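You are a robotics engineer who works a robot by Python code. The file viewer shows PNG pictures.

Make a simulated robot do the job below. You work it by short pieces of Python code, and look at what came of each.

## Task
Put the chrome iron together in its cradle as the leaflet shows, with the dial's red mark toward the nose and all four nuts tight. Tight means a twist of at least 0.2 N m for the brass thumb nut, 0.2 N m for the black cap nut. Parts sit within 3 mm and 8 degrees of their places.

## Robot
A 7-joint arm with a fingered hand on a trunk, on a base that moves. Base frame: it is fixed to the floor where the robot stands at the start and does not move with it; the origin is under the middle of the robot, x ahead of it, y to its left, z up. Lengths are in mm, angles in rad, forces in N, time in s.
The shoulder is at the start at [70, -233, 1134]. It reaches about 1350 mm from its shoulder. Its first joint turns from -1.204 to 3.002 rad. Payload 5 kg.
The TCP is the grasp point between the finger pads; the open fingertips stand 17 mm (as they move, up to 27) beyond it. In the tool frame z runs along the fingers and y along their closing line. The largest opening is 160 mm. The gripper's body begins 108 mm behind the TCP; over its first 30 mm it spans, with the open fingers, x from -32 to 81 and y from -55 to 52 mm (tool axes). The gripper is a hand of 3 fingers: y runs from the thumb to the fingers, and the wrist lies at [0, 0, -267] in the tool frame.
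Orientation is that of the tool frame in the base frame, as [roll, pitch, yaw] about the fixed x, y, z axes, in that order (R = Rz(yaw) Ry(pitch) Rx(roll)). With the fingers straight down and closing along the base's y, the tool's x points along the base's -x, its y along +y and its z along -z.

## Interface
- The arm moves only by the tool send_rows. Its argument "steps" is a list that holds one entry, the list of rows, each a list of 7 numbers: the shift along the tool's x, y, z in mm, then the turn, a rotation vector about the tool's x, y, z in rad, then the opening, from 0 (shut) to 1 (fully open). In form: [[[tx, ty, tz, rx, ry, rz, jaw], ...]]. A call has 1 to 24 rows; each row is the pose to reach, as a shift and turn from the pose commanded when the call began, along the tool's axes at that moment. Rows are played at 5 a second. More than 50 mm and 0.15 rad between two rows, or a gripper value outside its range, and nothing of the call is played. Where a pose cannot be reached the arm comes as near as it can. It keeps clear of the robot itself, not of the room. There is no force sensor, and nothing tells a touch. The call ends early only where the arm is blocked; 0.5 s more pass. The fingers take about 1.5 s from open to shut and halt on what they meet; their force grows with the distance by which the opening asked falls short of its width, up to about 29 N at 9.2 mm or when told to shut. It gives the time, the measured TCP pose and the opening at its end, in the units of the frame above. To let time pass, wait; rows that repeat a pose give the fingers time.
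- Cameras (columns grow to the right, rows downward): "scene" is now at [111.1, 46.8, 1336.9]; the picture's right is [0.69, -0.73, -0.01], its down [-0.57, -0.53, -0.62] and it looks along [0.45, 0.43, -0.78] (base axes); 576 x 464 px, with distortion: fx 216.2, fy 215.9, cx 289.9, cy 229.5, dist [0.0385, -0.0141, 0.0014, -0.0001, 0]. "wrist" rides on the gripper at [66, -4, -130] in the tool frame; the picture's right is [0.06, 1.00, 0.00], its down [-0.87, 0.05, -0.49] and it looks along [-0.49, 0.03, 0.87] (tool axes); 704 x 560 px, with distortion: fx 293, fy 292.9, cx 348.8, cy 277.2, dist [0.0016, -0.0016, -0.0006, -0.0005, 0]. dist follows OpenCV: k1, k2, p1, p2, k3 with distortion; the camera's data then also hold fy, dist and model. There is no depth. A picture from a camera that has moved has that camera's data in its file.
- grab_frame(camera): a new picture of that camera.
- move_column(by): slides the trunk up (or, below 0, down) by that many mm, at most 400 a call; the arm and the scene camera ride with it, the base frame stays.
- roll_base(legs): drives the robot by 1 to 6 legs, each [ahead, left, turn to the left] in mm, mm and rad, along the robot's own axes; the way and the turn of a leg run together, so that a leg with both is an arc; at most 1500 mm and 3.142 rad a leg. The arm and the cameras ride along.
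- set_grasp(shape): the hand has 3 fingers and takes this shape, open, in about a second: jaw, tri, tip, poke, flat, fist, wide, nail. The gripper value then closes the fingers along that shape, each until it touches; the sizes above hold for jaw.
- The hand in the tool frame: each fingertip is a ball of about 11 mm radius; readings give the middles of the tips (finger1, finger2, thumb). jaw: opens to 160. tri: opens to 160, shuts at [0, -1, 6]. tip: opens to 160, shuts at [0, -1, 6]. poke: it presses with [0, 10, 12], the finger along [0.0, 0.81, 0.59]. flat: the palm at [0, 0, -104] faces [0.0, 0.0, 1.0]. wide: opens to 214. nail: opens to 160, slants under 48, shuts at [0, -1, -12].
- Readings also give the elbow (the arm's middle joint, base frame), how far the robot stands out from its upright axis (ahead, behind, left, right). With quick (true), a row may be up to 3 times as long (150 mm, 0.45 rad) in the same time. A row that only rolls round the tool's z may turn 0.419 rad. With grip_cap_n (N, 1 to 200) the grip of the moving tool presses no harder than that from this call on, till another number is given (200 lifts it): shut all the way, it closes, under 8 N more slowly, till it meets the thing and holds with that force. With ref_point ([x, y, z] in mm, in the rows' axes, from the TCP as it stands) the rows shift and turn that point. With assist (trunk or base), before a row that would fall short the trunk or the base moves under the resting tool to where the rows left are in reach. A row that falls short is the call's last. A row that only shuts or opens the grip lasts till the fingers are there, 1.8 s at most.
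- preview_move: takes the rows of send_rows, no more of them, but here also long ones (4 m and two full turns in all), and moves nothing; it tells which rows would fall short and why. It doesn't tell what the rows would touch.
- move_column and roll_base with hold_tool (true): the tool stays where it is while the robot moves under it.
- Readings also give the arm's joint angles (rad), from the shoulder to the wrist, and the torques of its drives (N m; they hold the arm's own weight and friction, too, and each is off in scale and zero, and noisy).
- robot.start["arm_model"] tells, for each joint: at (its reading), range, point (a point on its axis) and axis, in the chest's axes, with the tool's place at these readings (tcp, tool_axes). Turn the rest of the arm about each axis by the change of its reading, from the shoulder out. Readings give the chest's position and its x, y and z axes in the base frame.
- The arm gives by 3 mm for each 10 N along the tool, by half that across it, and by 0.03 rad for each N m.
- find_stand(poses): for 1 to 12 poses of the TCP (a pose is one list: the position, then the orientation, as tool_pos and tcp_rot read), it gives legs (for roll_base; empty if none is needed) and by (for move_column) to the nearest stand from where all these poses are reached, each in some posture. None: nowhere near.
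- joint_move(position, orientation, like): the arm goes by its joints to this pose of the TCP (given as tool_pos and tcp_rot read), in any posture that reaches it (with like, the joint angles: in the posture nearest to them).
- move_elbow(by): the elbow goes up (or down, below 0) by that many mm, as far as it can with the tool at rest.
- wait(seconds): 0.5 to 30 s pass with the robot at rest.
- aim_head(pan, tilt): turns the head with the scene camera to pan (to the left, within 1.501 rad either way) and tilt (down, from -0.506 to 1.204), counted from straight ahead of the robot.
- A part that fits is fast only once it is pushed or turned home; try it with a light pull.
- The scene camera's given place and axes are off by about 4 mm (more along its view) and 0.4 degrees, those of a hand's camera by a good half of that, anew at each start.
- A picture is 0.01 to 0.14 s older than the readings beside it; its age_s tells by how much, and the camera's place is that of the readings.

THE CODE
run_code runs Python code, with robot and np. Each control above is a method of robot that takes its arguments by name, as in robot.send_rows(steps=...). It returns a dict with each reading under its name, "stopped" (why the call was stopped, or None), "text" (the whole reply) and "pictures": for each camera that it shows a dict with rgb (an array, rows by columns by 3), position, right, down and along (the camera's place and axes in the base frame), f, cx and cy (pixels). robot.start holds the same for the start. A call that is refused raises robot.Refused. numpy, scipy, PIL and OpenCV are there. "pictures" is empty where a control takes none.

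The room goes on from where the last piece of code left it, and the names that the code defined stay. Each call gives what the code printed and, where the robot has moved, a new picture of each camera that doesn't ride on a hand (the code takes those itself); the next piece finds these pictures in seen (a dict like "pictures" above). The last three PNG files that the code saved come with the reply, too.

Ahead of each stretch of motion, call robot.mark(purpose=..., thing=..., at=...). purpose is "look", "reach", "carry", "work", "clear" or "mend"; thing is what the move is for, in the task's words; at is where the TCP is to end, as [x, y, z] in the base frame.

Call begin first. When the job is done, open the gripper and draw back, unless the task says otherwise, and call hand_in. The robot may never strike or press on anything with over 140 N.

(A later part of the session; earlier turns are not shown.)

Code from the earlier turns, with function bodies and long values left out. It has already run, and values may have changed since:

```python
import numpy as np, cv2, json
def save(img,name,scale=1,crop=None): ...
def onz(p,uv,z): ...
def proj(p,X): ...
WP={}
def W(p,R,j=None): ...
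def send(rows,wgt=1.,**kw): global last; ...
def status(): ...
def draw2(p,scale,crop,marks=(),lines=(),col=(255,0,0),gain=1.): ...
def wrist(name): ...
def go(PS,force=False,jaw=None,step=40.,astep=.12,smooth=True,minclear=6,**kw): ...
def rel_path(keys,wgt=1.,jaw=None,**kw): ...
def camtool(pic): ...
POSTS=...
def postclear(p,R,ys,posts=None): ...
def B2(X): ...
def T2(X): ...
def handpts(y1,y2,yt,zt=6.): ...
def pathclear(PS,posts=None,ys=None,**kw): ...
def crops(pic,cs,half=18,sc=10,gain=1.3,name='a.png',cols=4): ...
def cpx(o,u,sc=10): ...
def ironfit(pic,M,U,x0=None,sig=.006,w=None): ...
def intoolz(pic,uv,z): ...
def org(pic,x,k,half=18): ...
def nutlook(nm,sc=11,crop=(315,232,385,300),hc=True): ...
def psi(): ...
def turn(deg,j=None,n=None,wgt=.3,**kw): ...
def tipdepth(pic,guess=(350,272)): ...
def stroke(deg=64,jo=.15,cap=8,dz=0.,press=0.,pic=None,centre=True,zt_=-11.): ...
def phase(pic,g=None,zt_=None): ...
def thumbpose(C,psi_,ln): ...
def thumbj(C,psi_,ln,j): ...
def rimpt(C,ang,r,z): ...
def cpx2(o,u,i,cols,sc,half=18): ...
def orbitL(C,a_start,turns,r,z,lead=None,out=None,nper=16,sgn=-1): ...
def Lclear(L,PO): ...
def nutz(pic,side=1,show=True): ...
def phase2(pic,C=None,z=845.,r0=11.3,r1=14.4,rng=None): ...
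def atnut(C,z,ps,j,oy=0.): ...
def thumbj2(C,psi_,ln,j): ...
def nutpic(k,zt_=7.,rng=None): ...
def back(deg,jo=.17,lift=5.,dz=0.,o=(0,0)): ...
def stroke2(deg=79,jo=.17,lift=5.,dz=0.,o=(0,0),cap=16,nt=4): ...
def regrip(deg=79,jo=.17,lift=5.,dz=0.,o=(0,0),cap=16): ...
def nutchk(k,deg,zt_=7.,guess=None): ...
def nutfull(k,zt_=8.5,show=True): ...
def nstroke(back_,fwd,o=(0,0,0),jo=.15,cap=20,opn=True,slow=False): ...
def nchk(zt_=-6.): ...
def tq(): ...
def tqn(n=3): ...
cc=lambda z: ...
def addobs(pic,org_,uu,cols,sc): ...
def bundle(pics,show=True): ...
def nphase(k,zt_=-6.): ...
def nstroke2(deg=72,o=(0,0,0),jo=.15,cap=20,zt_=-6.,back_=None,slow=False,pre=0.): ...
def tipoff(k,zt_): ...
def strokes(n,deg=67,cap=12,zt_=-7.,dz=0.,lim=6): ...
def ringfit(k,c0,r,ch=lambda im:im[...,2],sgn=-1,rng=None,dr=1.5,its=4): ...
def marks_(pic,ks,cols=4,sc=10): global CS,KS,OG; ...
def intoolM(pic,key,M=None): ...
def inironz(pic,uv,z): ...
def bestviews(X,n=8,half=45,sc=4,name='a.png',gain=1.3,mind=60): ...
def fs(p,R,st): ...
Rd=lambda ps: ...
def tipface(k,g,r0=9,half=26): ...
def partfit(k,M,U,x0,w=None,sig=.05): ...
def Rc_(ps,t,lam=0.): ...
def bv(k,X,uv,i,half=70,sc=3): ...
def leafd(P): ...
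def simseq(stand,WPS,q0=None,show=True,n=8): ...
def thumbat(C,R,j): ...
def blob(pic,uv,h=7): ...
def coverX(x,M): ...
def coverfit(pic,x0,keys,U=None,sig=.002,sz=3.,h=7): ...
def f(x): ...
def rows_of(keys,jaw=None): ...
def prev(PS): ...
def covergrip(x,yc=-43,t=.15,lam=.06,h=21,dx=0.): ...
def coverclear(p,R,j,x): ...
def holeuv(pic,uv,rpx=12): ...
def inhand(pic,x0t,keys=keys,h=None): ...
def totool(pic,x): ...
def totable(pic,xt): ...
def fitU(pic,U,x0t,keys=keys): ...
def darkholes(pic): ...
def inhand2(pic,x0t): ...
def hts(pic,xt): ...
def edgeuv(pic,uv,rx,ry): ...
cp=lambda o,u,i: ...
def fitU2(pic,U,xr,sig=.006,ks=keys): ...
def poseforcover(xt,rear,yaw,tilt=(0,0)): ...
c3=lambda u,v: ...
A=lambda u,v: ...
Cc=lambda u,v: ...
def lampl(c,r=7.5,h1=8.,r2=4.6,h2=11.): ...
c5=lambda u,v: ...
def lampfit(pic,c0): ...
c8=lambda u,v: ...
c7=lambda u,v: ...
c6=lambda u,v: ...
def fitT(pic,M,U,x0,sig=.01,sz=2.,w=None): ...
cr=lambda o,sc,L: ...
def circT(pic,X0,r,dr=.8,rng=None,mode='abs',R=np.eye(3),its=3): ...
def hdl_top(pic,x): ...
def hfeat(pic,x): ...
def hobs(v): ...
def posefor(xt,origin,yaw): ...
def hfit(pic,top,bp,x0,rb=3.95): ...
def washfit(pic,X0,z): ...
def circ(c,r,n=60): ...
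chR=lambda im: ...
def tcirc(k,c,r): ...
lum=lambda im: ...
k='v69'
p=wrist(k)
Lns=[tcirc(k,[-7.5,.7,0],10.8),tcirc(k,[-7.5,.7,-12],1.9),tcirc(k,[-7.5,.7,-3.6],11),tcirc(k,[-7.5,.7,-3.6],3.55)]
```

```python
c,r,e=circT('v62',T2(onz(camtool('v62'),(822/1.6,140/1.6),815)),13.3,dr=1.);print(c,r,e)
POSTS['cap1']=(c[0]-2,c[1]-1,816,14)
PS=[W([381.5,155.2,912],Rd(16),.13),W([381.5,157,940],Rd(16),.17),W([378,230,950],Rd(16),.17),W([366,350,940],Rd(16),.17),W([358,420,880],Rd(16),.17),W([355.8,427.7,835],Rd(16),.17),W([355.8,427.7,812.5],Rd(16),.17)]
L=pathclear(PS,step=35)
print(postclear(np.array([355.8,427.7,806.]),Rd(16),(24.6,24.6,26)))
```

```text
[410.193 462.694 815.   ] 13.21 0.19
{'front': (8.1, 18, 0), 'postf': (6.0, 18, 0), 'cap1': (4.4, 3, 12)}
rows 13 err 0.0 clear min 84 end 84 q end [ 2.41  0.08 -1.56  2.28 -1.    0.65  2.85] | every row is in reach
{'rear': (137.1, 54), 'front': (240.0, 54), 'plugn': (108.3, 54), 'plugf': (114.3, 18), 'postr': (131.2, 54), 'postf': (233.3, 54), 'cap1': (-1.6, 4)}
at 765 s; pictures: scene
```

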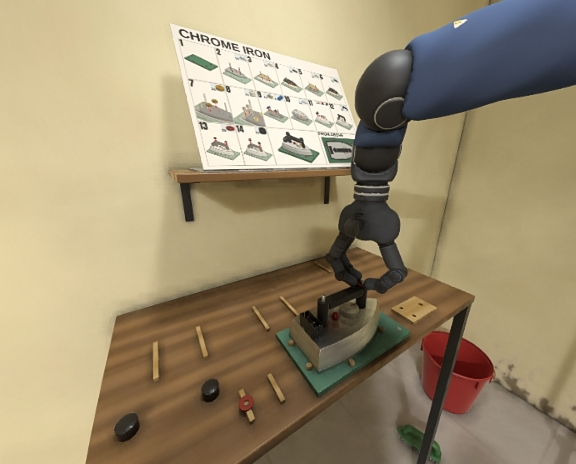

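```python
POSTS['cap1']=(408.5,461.5,816,14);POSTS['stick1a']=(345,370,808.5,8);POSTS['stick1b']=(370,370,808.5,8)
print(postclear(np.array([350,419.7,807.]),Rd(90),(24.6,24.6,26)))
PS=[W([381.5,155.2,912],Rd(16),.15),W([381.5,157,940],Rd(18),.17),W([378,230,950],Rd(42),.17),W([364,350,940],Rd(74),.17),W([352,412,880],Rd(88),.17),W([350.3,420,835],Rd(90),.17),W([350.3,420,814],Rd(90),.17)]
L=pathclear(PS,step=38,astep=.14)
```

```text
{'rear': (87.2, 47), 'front': (190.3, 47), 'plugn': (45.6, 47), 'plugf': (55.8, 47), 'postr': (79.2, 47), 'postf': (182.3, 47), 'cap1': (19.3, 21), 'stick1a': (4.3, 39), 'stick1b': (9.1, 40)}
{'rear': (29.4, 0, 4), 'front': (7.9, 18, 0), 'postf': (5.3, 18, 0), 'cap1': (21.7, 20, 13), 'stick1a': (10.8, 38, 13), 'stick1b': (14.7, 39, 13)}
rows 14 err 0.0 clear min 86 end 86 q end [ 2.5   0.1  -1.64  2.3  -0.87  0.66  1.57] | every row is in reach
at 765 s; pictures: scene
```

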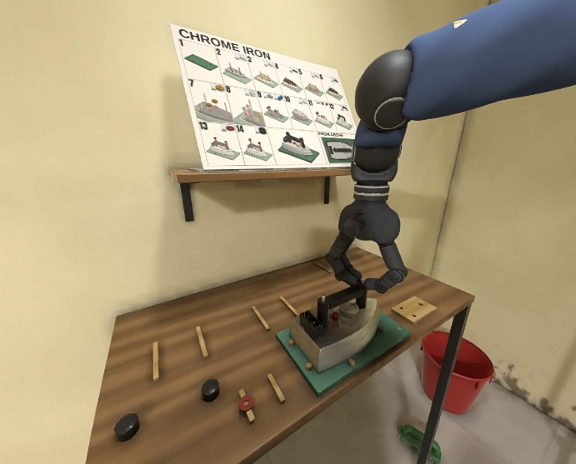

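```python
robot.mark(purpose='clear',thing='red washer',at=B2([381.5,157,940]).tolist())
send([[0,0,0,0,0,0,.16]],grip_cap_n=200)
p=wrist('v70');print(p['tips']);save(draw2(camtool('v70'),8,(300,225,400,310),gain=1.6),'b.png')
if p['tips'][1,1]>21 and p['tips'][2,1]<-21:
    robot.mark(purpose='reach',thing='red washer',at=B2([350.3,420,807.5]).tolist())
    go(PS,step=38,astep=.14)
    k='v71';p=wrist(k);save(p['rgb'],'a.png',5,(240,170,460,380))
    for z in (2,3,4):
        print(z,ringfit(k,[-7.5,0,z],11,ch=chR,sgn=-1,rng=np.r_[80:281:4.]),ringfit(k,[-7.5,0,z],3.55,ch=chR,sgn=1,dr=.8),ringfit(k,[-7.5,0,z],11,ch=chR,sgn=-1))
```

```text
[[ 14.6  22.5 -11.8]
 [-15.2  23.  -10.9]
 [ -0.5 -24.8 -12.8]]
rows 13 err 0.0 clear min 86 end 86 q end [ 2.5   0.1  -1.64  2.3  -0.87  0.66  1.57] | every row is in reach
t 769.4 tcp [350.6 420.6 813.1] z [ 0.001  0.002 -1.   ] y [-0.005  1.     0.002] meas-cmd [-0.1  0.  -0.9] [-1.4 -1.   4.7] open 26.5 
   q [2.499, 0.096, -1.653, 2.304, -0.869, 0.656, 1.56] tq [29.76, 11.31, 12.1, -10.14, 0.01, 0.04, 0.06] clear 85 
2 (array([-7.28 ,  0.597,  2.   ]), np.float64(10.93)) (array([-7.12 ,  0.657,  2.   ]), np.float64(3.39)) (array([-7.006,  0.57 ,  2.   ]), np.float64(11.09))
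3 (array([-7.823,  0.628,  3.   ]), np.float64(11.01)) (array([-7.661,  0.689,  3.   ]), np.float64(3.42)) (array([-7.547,  0.601,  3.   ]), np.float64(11.17))
4 (array([-8.365,  0.66 ,  4.   ]), np.float64(11.1)) (array([-8.202,  0.721,  4.   ]), np.float64(3.44)) (array([-8.087,  0.632,  4.   ]), np.float64(11.26))
at 769 s; pictures: scene, b.png, a.png
```

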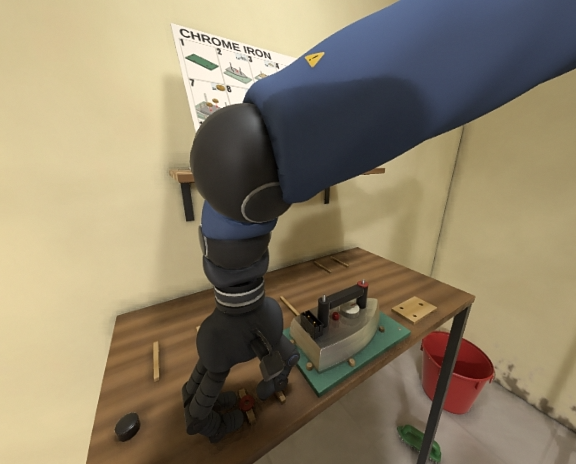

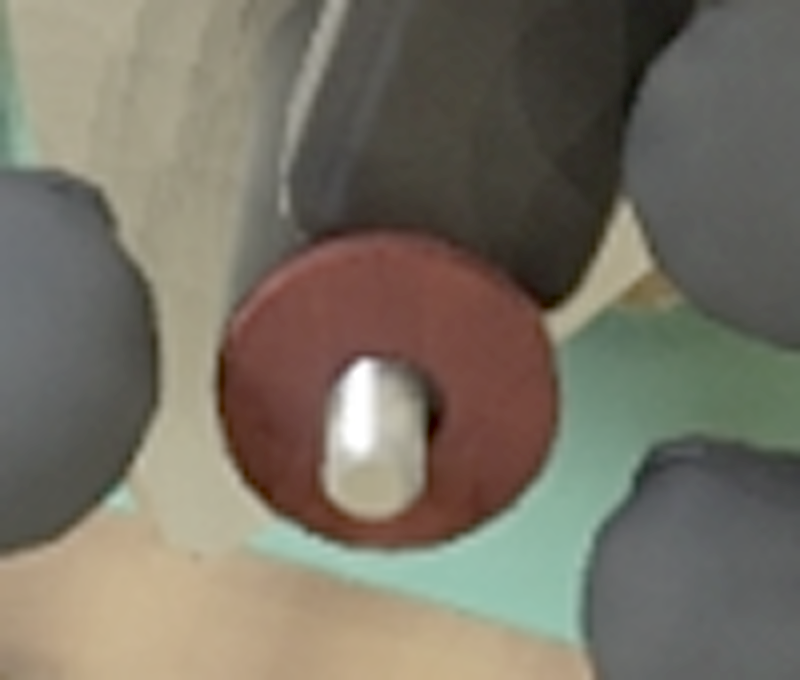

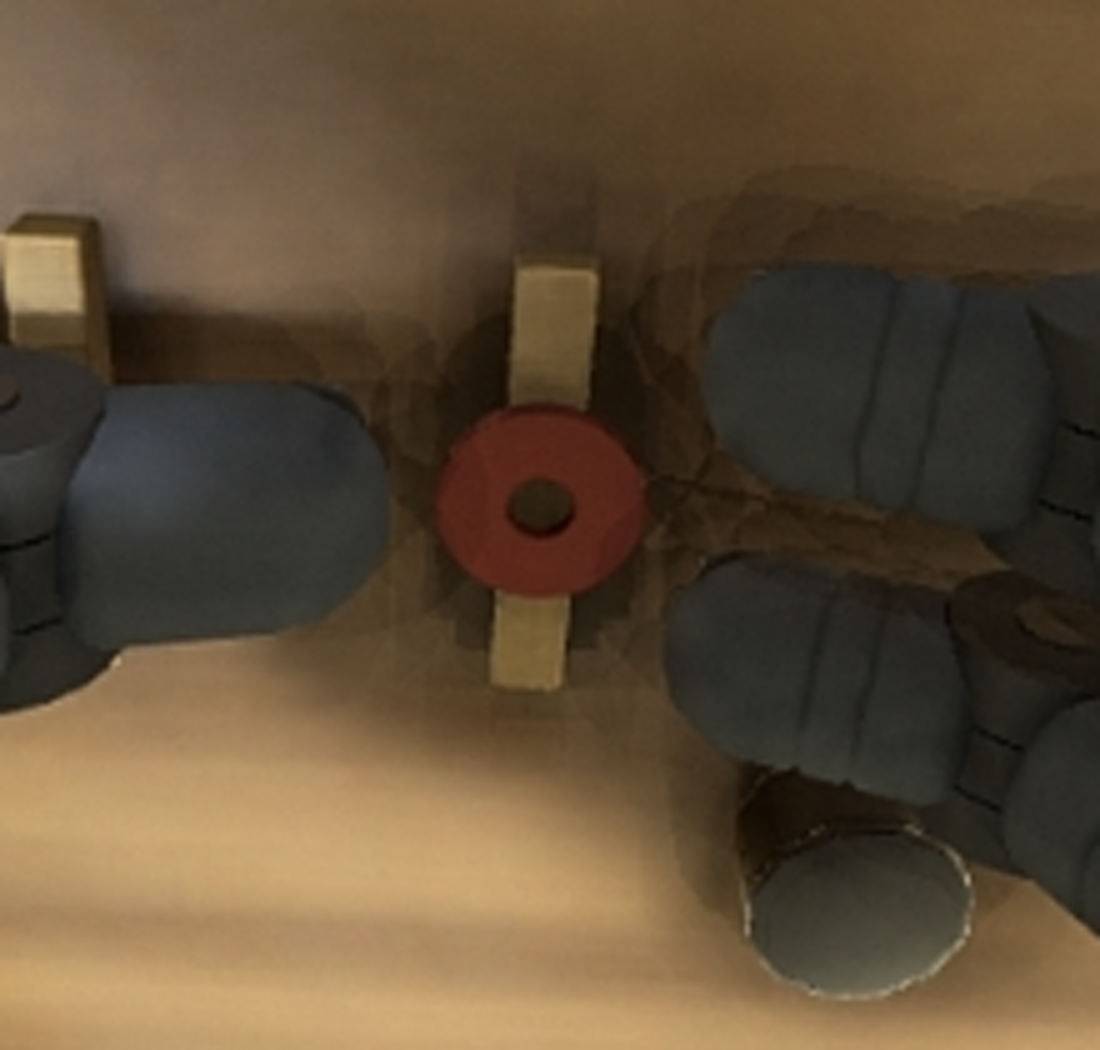

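```python
send([[0,0,3.8,0,0,0,.15],[0,0,5.7,0,0,0,.13]]);status()
k='v72';p=wrist(k)
for z in (-4,-3,-2):
    print(z,ringfit(k,[-7.5,0,z],11,ch=chR,sgn=-1,rng=np.r_[110:251:4.]),ringfit(k,[-7.5,0,z],3.55,ch=chR,sgn=1,dr=.8))
c=ringfit(k,[-7.5,0,-3],3.55,ch=chR,sgn=1,dr=.8)[0]
if abs(c[0]+7.5)<1.2:
    send([[0,0,0,0,0,0,.03]]*4,grip_cap_n=5);status()
    p=wrist('v73');print(p['tips'])
    save(np.hstack([draw2(camtool(k),6,(290,220,410,330),gain=1.5) for k in ('v72','v73')]),'a.png')
    print(ringfit('v73',[-7.5,0,-3],3.55,ch=chR,sgn=1,dr=.8))
```

```text
t 770.9 tcp [351.8 420.6 807.1] z [-0.     0.003 -1.   ] y [-0.001  1.     0.003] meas-cmd [ 1.   0.1 -1.1] [-0.2  0.1  0.7] open 20.6 
   q [2.491, 0.091, -1.658, 2.306, -0.869, 0.644, 1.564] tq [30.14, 10.73, 11.71, -10.06, -0.07, -0.02, -0.07] clear 79 
-4 (array([-6.068,  0.453, -4.   ]), np.float64(10.81)) (array([-5.837,  0.506, -4.   ]), np.float64(3.4))
-3 (array([-6.641,  0.48 , -3.   ]), np.float64(10.88)) (array([-6.387,  0.54 , -3.   ]), np.float64(3.42))
-2 (array([-7.2  ,  0.511, -2.   ]), np.float64(10.96)) (array([-6.943,  0.572, -2.   ]), np.float64(3.45))
t 772.5 tcp [351.8 420.5 807.1] z [-0.     0.003 -1.   ] y [-0.001  1.     0.003] meas-cmd [ 0.8  0.  -1.1] [-0.2  0.2  0.9] open 8.6 
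   q [2.491, 0.091, -1.658, 2.306, -0.867, 0.642, 1.564] tq [29.45, 11.26, 11.51, -9.19, 0.06, 0.04, -0.11] clear 79 
[[ 14.9  14.7 -12.5]
 [-14.7  12.7 -11.5]
 [  0.1 -17.8 -13.2]]
(array([-6.648,  0.933, -3.   ]), np.float64(3.1))
at 773 s; pictures: scene, a.png
```

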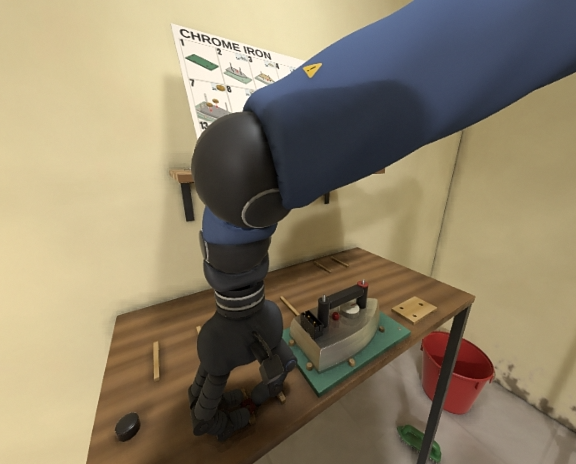

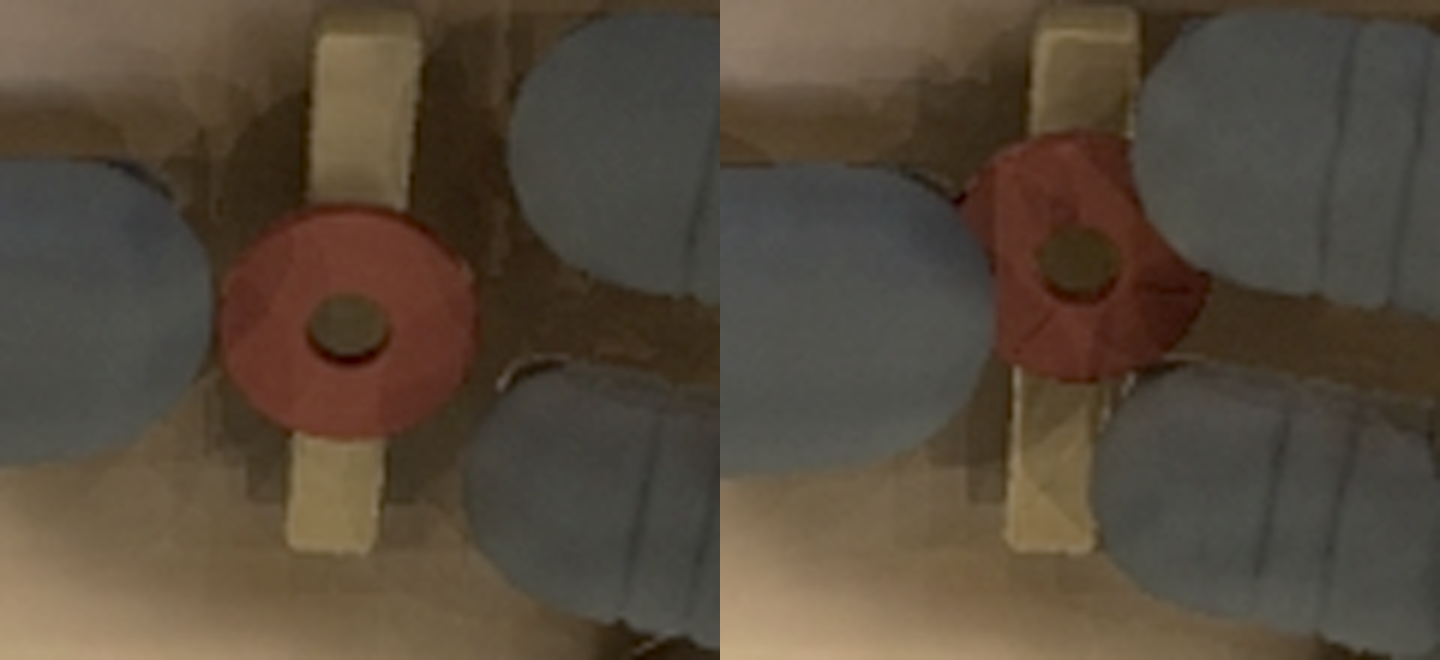

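```python
robot.wait(seconds=0.5) if False else None
k='v74';p=wrist(k);print(p['tips'])
for z in (-4,-3,-2):
    print(z,ringfit(k,[0,1,z],3.55,ch=chR,sgn=1,dr=.8),ringfit(k,[0,1,z],11,ch=chR,sgn=-1,rng=np.r_[-40:10:3.,125:215:3.]))
c=ringfit(k,[0,1,-3],3.55,ch=chR,sgn=1,dr=.8)[0]
save(np.hstack([draw2(camtool(k),10,(315,228,385,298),lines=[tcirc(k,c,11),tcirc(k,c+[0,0,2.5],11),tcirc(k,c,3.55)],col=(0,255,0),gain=1.8),draw2(camtool(k),10,(315,228,385,298),gain=1.8)]),'a.png')
```

```text
[[ 14.9  14.7 -12.5]
 [-14.7  12.7 -11.5]
 [  0.1 -17.8 -13.2]]
-4 (array([ 0.281,  0.927, -4.   ]), np.float64(3.44)) (array([ 0.583,  1.008, -4.   ]), np.float64(11.36))
-3 (array([-0.228,  0.963, -3.   ]), np.float64(3.47)) (array([ 0.076,  1.044, -3.   ]), np.float64(11.44))
-2 (array([-0.736,  0.998, -2.   ]), np.float64(3.49)) (array([-0.431,  1.08 , -2.   ]), np.float64(11.53))
at 773 s; pictures: a.png
```

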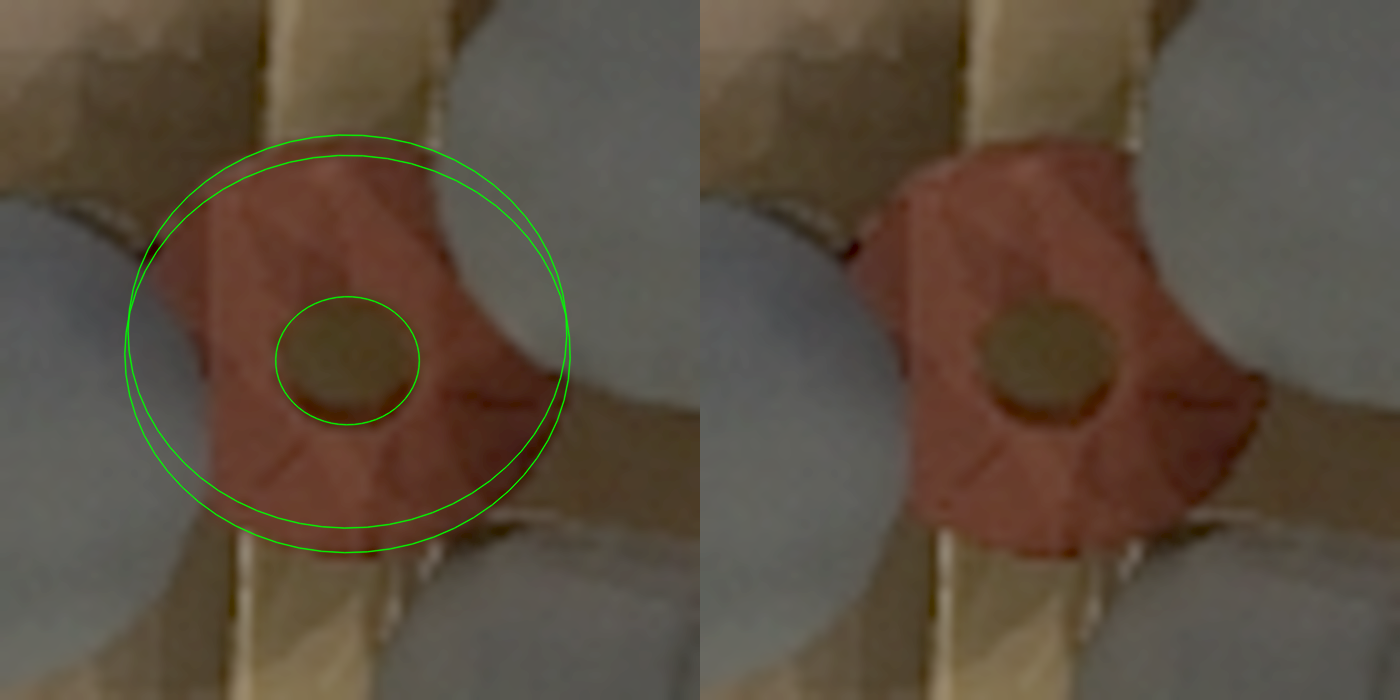

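```python
def mk(k,pts): return [WP[k]['tp']+np.array(q)@WP[k]['tR'].T for q in pts]
ims=[]
for k,yf,yt in (('v72',21.4,-22.3),('v74',13.3,-17.3),('v66',17.6,-17.8)):
    pts=[[-15+s*5.9,yf-6,-0.7] for s in (1,-1)]+[[s*6.5,yt+7.3,-.7] for s in (1,-1)]
    ims.append(np.vstack([draw2(camtool(k),8,(305,235,390,295),marks=mk(k,pts),col=(0,255,0),gain=2.2),draw2(camtool(k),8,(305,235,390,295),gain=2.2)]))
save(np.hstack(ims[:2]),'a.png');save(ims[2],'b.png')
```

```text
at 773 s; pictures: a.png, b.png
```

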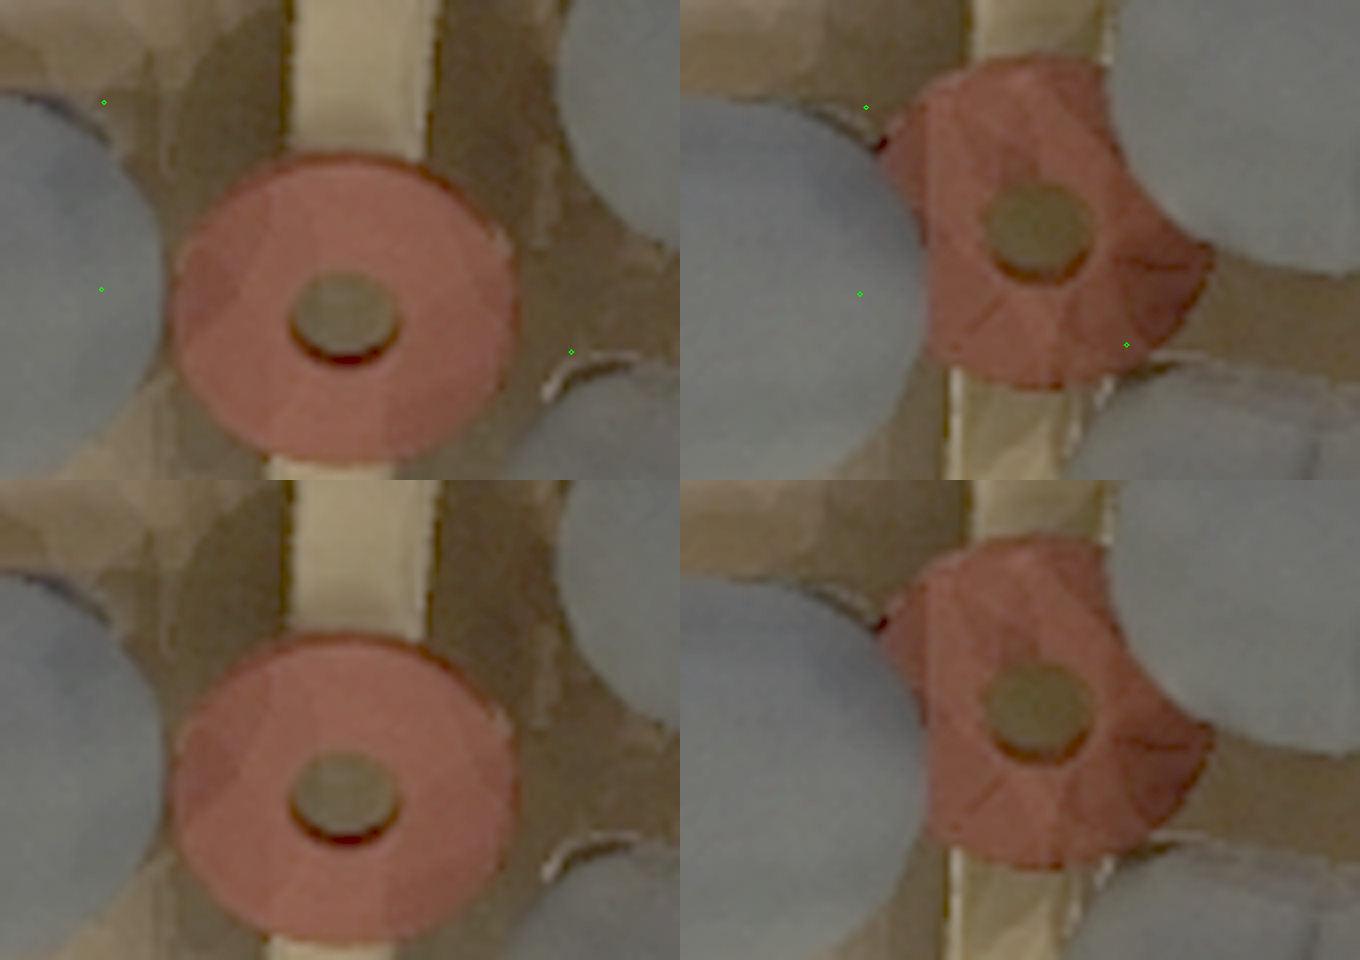

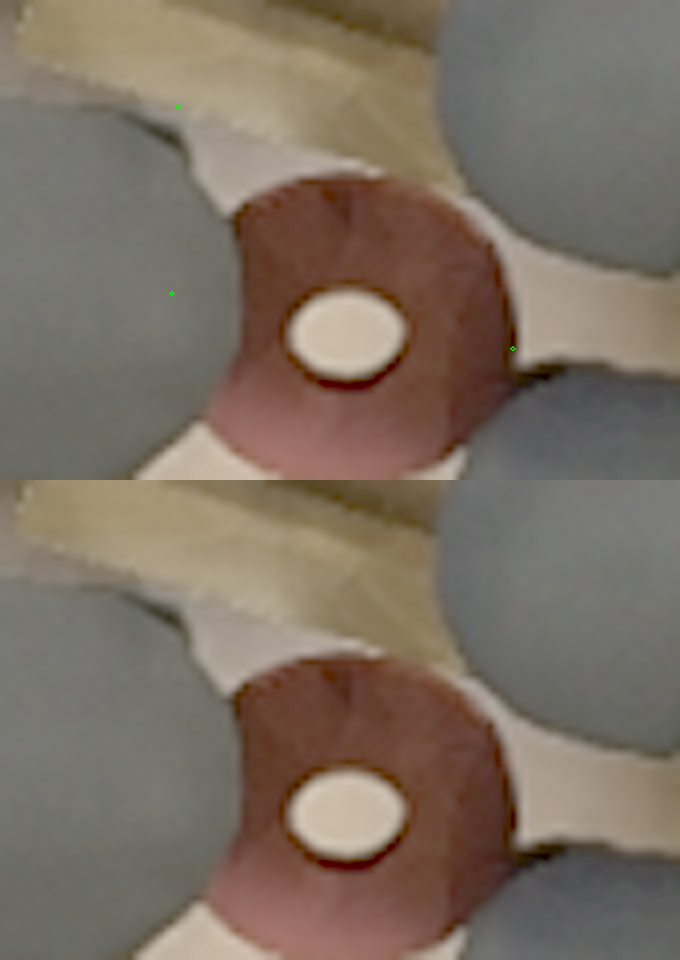

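```python
robot.mark(purpose='carry',thing='red washer',at=B2([384,253,932]).tolist())
rel_path([((0,0,3),),((0,0,8),)])
k='v75';p=wrist(k);print(p['tips'])
print(ringfit(k,[0,1,-3],3.55,ch=chR,sgn=1,dr=.8))
save(np.hstack([draw2(camtool(k),8,(305,225,390,300),gain=1.8) for k in ('v74','v75')]),'a.png')
```

```text
t 773.3 tcp [350.1 421.5 813.9] z [ 0.002  0.003 -1.   ] y [-0.001  1.     0.003] meas-cmd [-0.8  0.9 -2.1] [-0.1 -1.6  0.7] open 8.6 
   q [2.498, 0.098, -1.648, 2.302, -0.873, 0.66, 1.56] tq [29.27, 11.22, 11.42, -10.09, -0.18, -0.03, -0.11] clear 86 
[[ 14.9  14.7 -12.5]
 [-14.7  12.7 -11.5]
 [  0.1 -17.8 -13.2]]
(array([-0.112,  0.949, -3.   ]), np.float64(3.36))
at 773 s; pictures: scene, a.png
```

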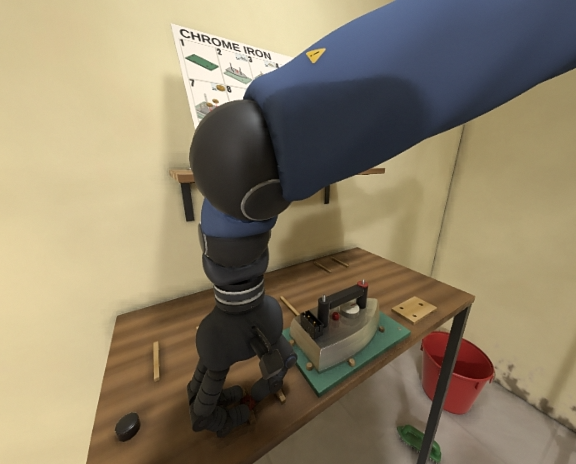

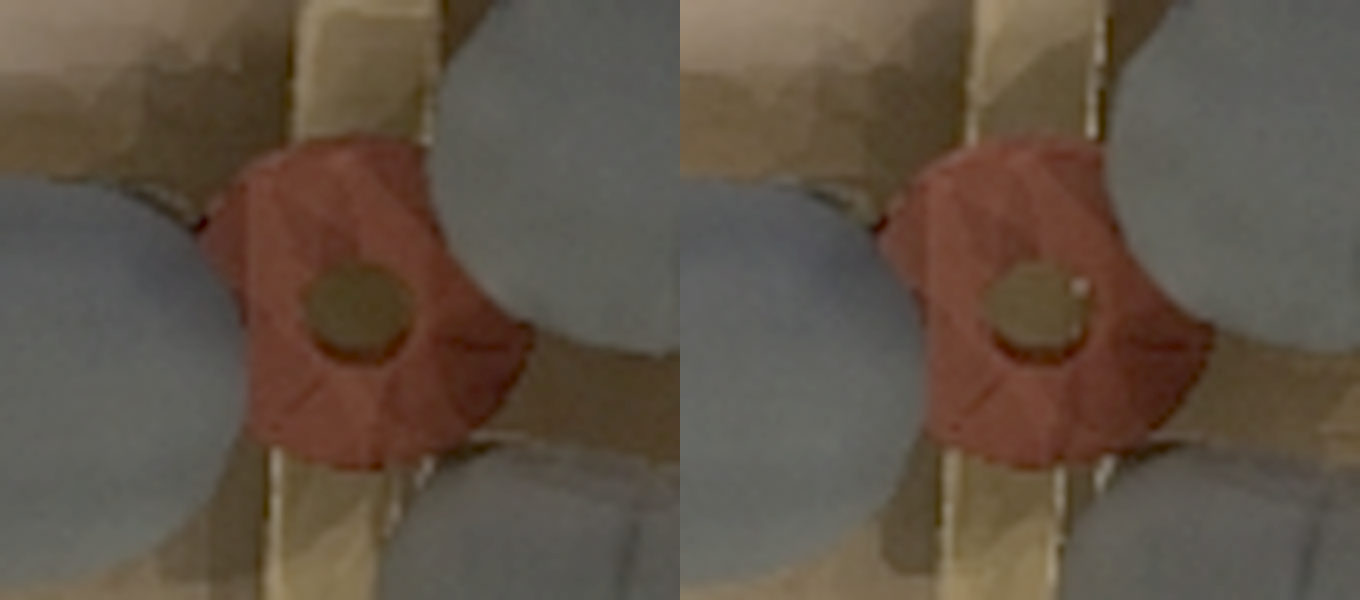

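```python
PS=[W([352,418,850],Rd(90)),W([360,390,915],Rd(90)),W([374,320,942],Rd(90)),W([384.4,262,942],Rd(90)),W([384.5,253.1,932],Rd(90))]
L=pathclear(PS,ys=(13.5,13.5,17.4),step=30)
go(PS,step=30)
k='v76';p=wrist(k);print(p['tips'])
Lns=[tcirc(k,[0,1,22.5],10.8),tcirc(k,[0,1,22.5],3.7),tcirc(k,[0,1,-3.2],11),tcirc(k,[0,1,-3.2],3.55)]
save(np.hstack([draw2(camtool(k),10,(318,215,386,295),lines=Lns,col=(0,255,0),gain=2),draw2(camtool(k),10,(318,215,386,295),gain=2)]),'a.png')
```

```text
{'rear': (16.1, 36, 9), 'postr': (24.2, 36, 9), 'stick1a': (27.3, 39, 0), 'stick1b': (29.9, 40, 0)}
rows 10 err 0.0 clear min 100 end 100 q end [ 2.63  0.29 -1.87  2.09 -1.03  0.88  1.04] | every row is in reach
rows 10 err 0.0 clear min 100 end 100 q end [ 2.63  0.29 -1.87  2.09 -1.03  0.88  1.04] | every row is in reach
t 775.8 tcp [385.2 251.5 931.8] z [-0.     0.004 -1.   ] y [-0.001  1.     0.004] meas-cmd [-0.  -0.6 -2.3] [ 3.4 -1.4  1.2] open 8.6 
   q [2.623, 0.286, -1.868, 2.087, -1.023, 0.878, 1.045] tq [31.92, 4.42, 11.64, -12.1, -0.21, -0.17, -0.07] clear 100 
[[ 14.9  14.7 -12.5]
 [-14.7  12.7 -11.5]
 [  0.1 -17.8 -13.2]]
at 776 s; pictures: scene, a.png
```

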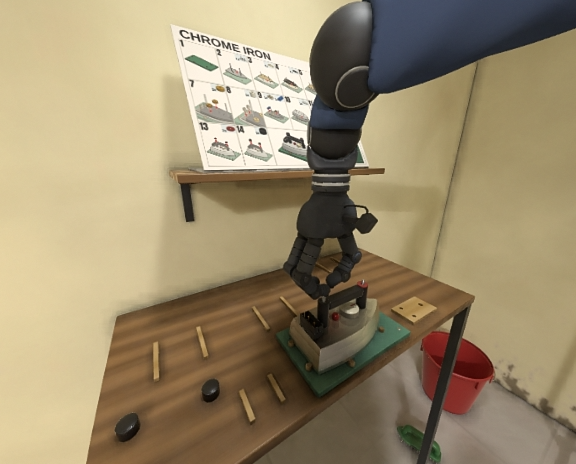

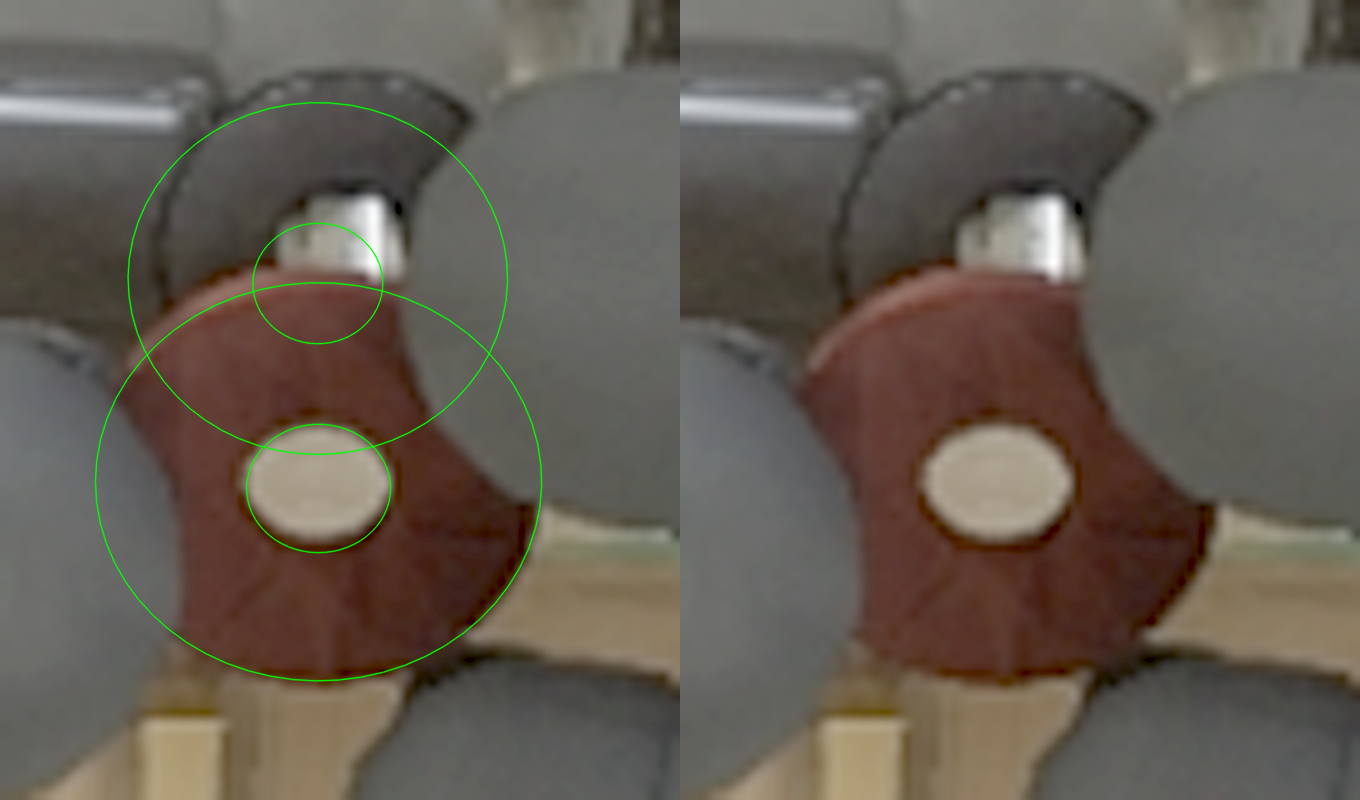

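```python
send([[1.1,1.3,5,0,0,0,.03],[1.1,1.3,9.5,0,0,0,.03]]);status()
k='v77';p=wrist(k)
Lns=[tcirc(k,[0,1,13.5],10.8),tcirc(k,[0,1,1.5],1.9),tcirc(k,[0,1,-3.2],11),tcirc(k,[0,1,-3.2],3.55)]
save(np.hstack([draw2(camtool(k),11,(320,220,382,290),lines=Lns,col=(0,255,0),gain=2),draw2(camtool(k),11,(320,220,382,290),gain=1.6)]),'a.png')
```

```text
t 776.6 tcp [382.9 254.2 924.1] z [-0.     0.003 -1.   ] y [-0.001  1.     0.003] meas-cmd [-1.1  0.7 -0.4] [ 2.4 -1.3  1.2] open 8.6 
   q [2.613, 0.286, -1.864, 2.1, -1.019, 0.86, 1.061] tq [31.22, 4.69, 11.87, -11.38, 0.08, -0.16, -0.1] clear 102
at 777 s; pictures: scene, a.png
```

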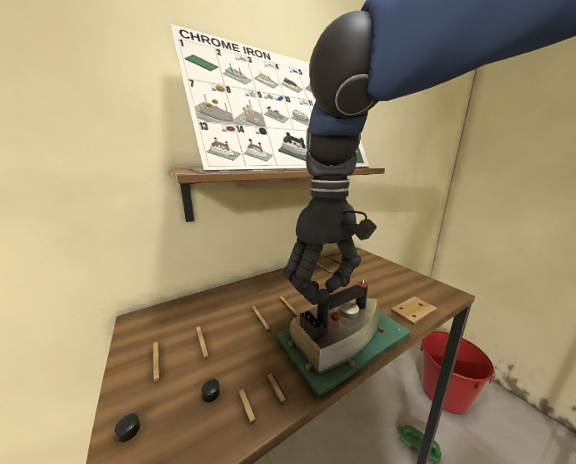

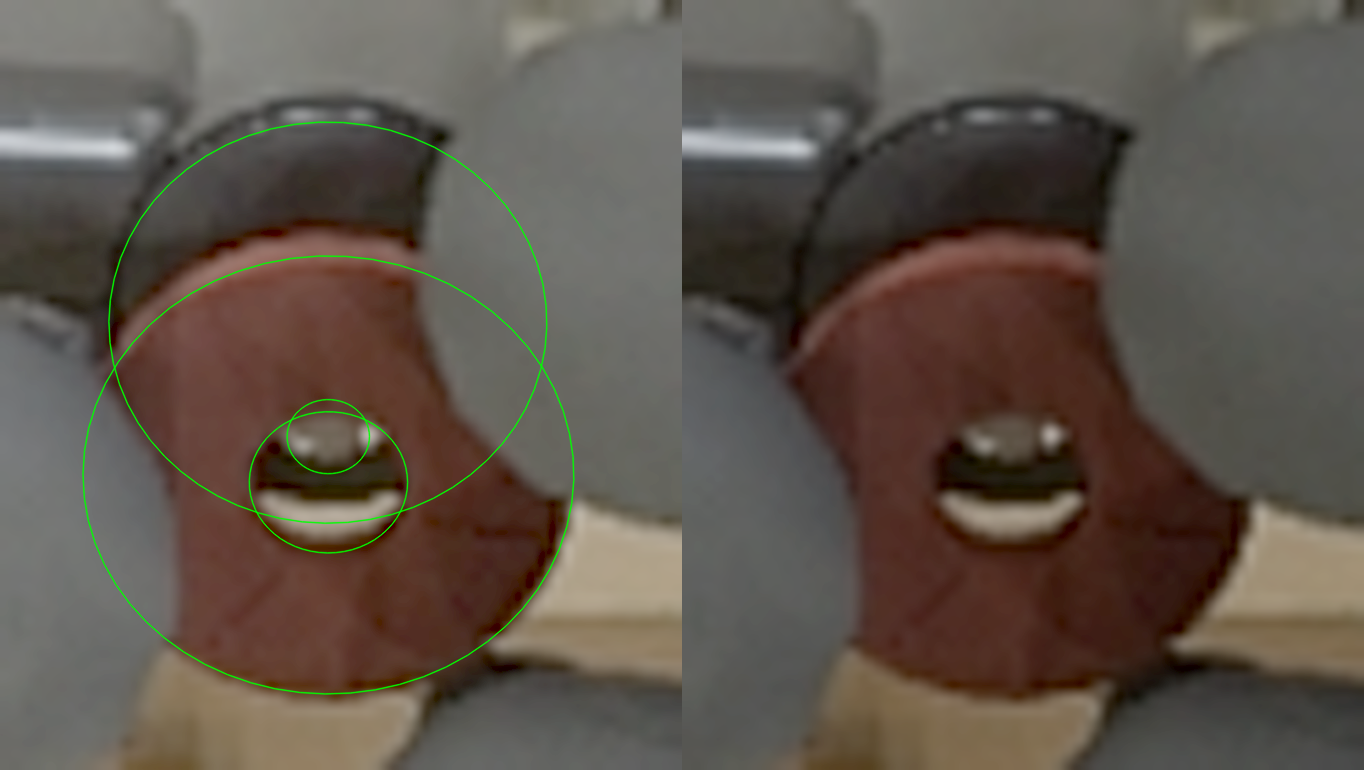

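```python
send([[0.1,0,4.5,0,0,0,.03],[0.1,0,9.5,0,0,0,.03],[0.1,0,14.2,0,0,0,.03]]);status()
k='v78';p=wrist(k);print(p['tips'])
save(draw2(camtool(k),11,(320,220,382,290),gain=1.6),'a.png')
bestviews([408.5,461.5,810],n=12,half=45,sc=4,name='b.png',gain=1.8)
```

```text
t 777.7 tcp [384.5 252.1 910.5] z [-0.     0.003 -1.   ] y [-0.001  1.     0.003] meas-cmd [ 0.5 -1.3  0.2] [ 2.3 -1.2  1.1] open 6.1 
   q [2.601, 0.284, -1.871, 2.117, -1.002, 0.836, 1.079] tq [33.15, 4.6, 12.86, -11.54, 0.54, 0.08, -0.08] clear 100 
[[ 15.   11.9 -12.2]
 [-14.5  10.4 -13. ]
 [ -0.4 -15.7 -13.2]]
[('t2', 121), ('n9', 130), ('n10', 130), ('n8', 133), ('t1', 145), ('v64', 147), ('v65', 147), ('v63', 152), ('n11', 154), ('t3', 155), ('n7', 155), ('n3', 165)]
at 778 s; pictures: scene, a.png, b.png
```

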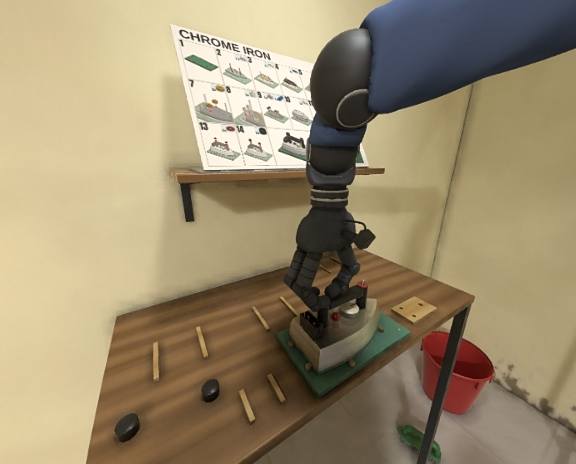

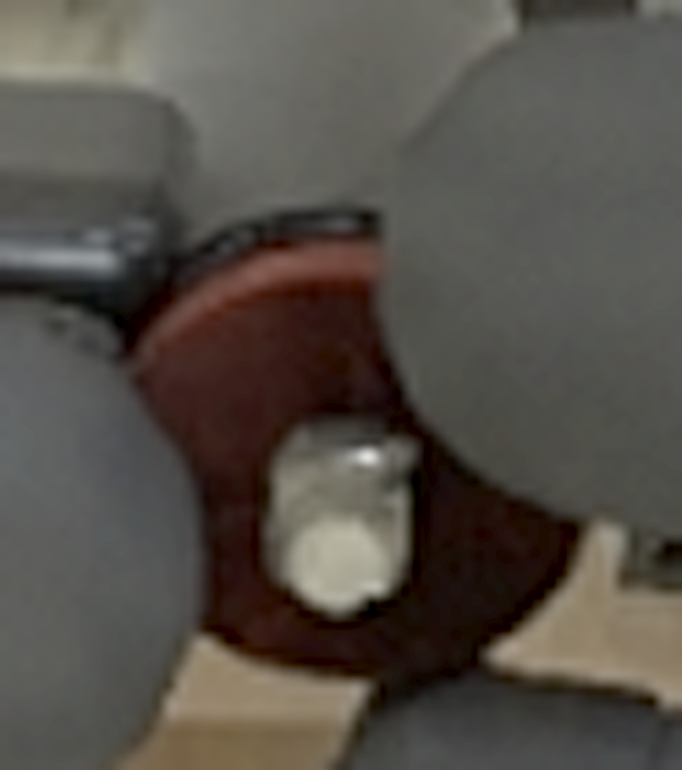

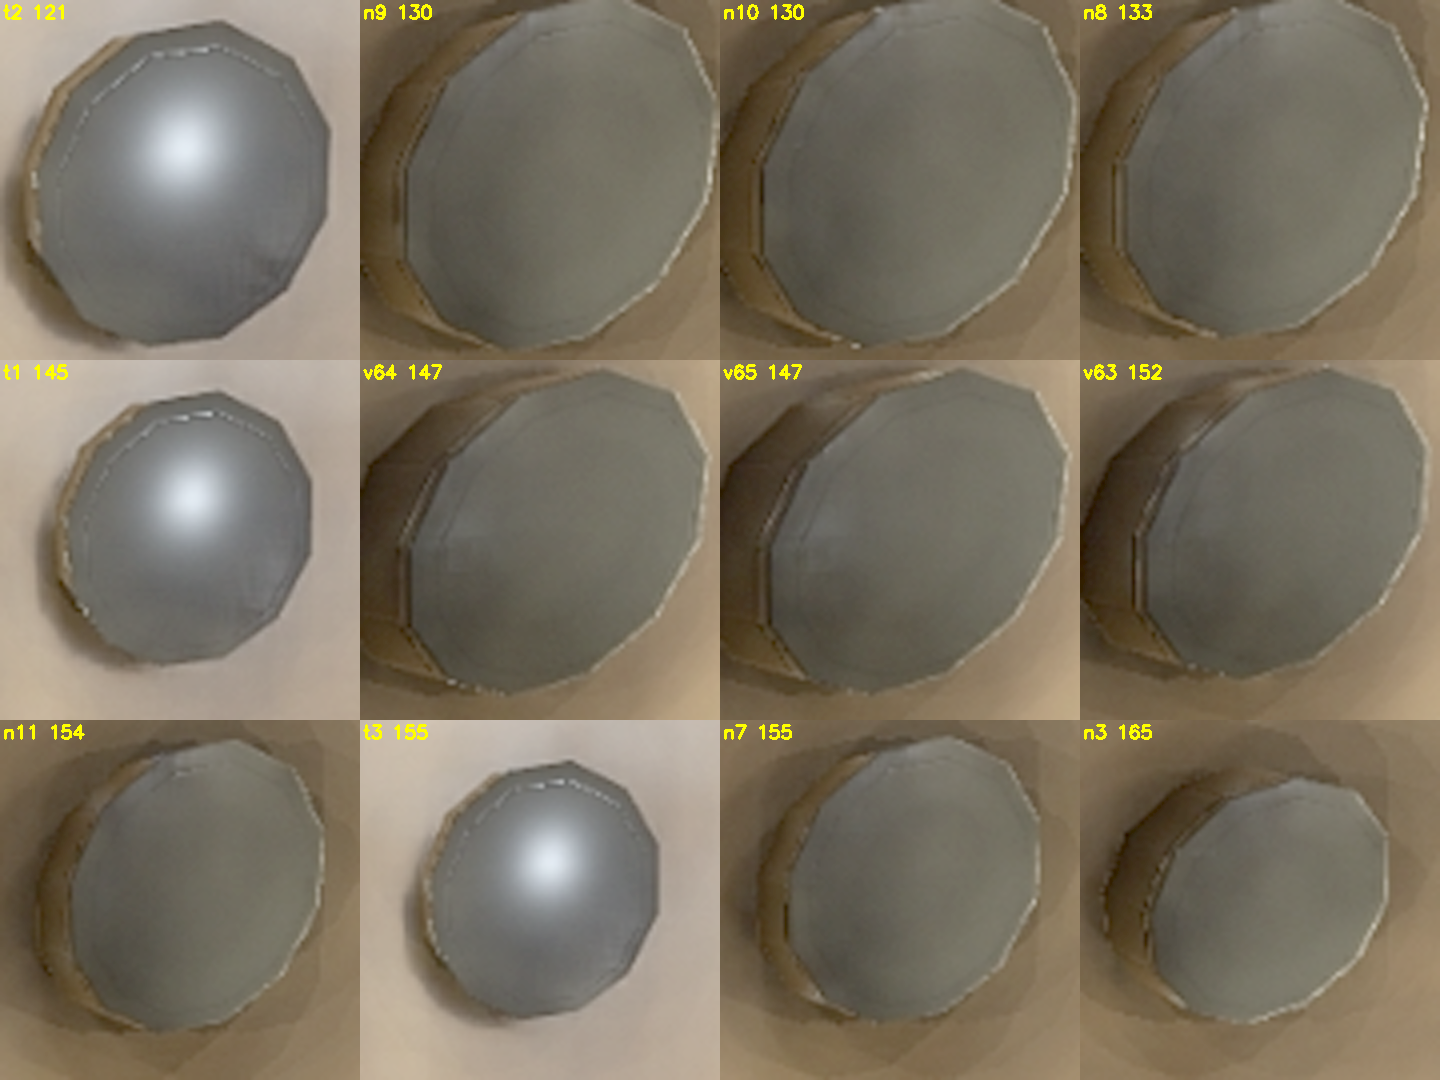

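```python
ks=['n1','n3','n6','n8','n9','n10','n11']
for k in ks: print(k,T2(WP[k]['tp']).round(1),WP[k]['tips'].tolist())
save(np.vstack([np.hstack([draw2(WP[k],3,(270,190,430,340),gain=1.4) for k in kk]) for kk in (ks[:3],ks[4:])]),'a.png')
print([k for k in WP if k[0]=='s'][:10],[k for k in WP if k[0] in 'hl'])
k='t2';uv=proj(camtool(k),B2([408.5,461.5,810]));print(uv);k2='v64';uv2=proj(camtool(k2),B2([408.5,461.5,810]));print(uv2)
save(draw2(WP[k2],8,(uv2[0]-65,uv2[1]-55,uv2[0]+55,uv2[1]+55),gain=2),'b.png')
```

```text
n1 [430.8 378.3 850.6] [[14.4, 20.9, 7.6], [-14.4, 22.2, 6.7], [0.6, -22.9, 4.9]]
n3 [432.5 376.5 826.2] [[14.7, 7.5, 4.7], [-14.8, 10.1, 5.3], [-0.1, -13.9, 3.9]]
n6 [431.6 379.1 840.8] [[15.5, 30.0, 5.0], [-14.3, 29.6, 6.3], [-0.3, -31.2, 3.8]]
n8 [434.  380.8 804.6] [[15.3, 26.8, -12.3], [-15.7, 26.8, -12.5], [-0.1, -29.6, -13.1]]
n9 [433.5 380.9 800.8] [[15.3, 26.8, -12.3], [-15.0, 28.2, -12.3], [-0.1, -29.6, -13.1]]
n10 [433.9 380.6 800.9] [[14.3, 17.4, -11.2], [-15.4, 14.9, -11.9], [0.3, -21.0, -13.7]]
n11 [435.1 381.6 827.2] [[15.2, 16.1, -10.8], [-15.4, 14.9, -11.9], [0.5, -21.2, -13.3]]
['s1', 's2', 's3', 's0', 's4', 's5', 's6', 's7', 's8', 's9'] ['h2', 'leaf', 'h', 'h3', 'h4', 'h5', 'h6', 'h7', 'h20', 'h8', 'h9', 'h10', 'h11', 'h12', 'h32', 'h33', 'h34', 'h40', 'h41', 'h42', 'h43', 'h44', 'h45', 'h46', 'h47', 'h48', 'h49', 'h50', 'h51', 'h52', 'h53', 'h54', 'h55', 'h56']
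[414.206 135.454]
[548.328 122.037]
at 778 s; pictures: a.png, b.png
```

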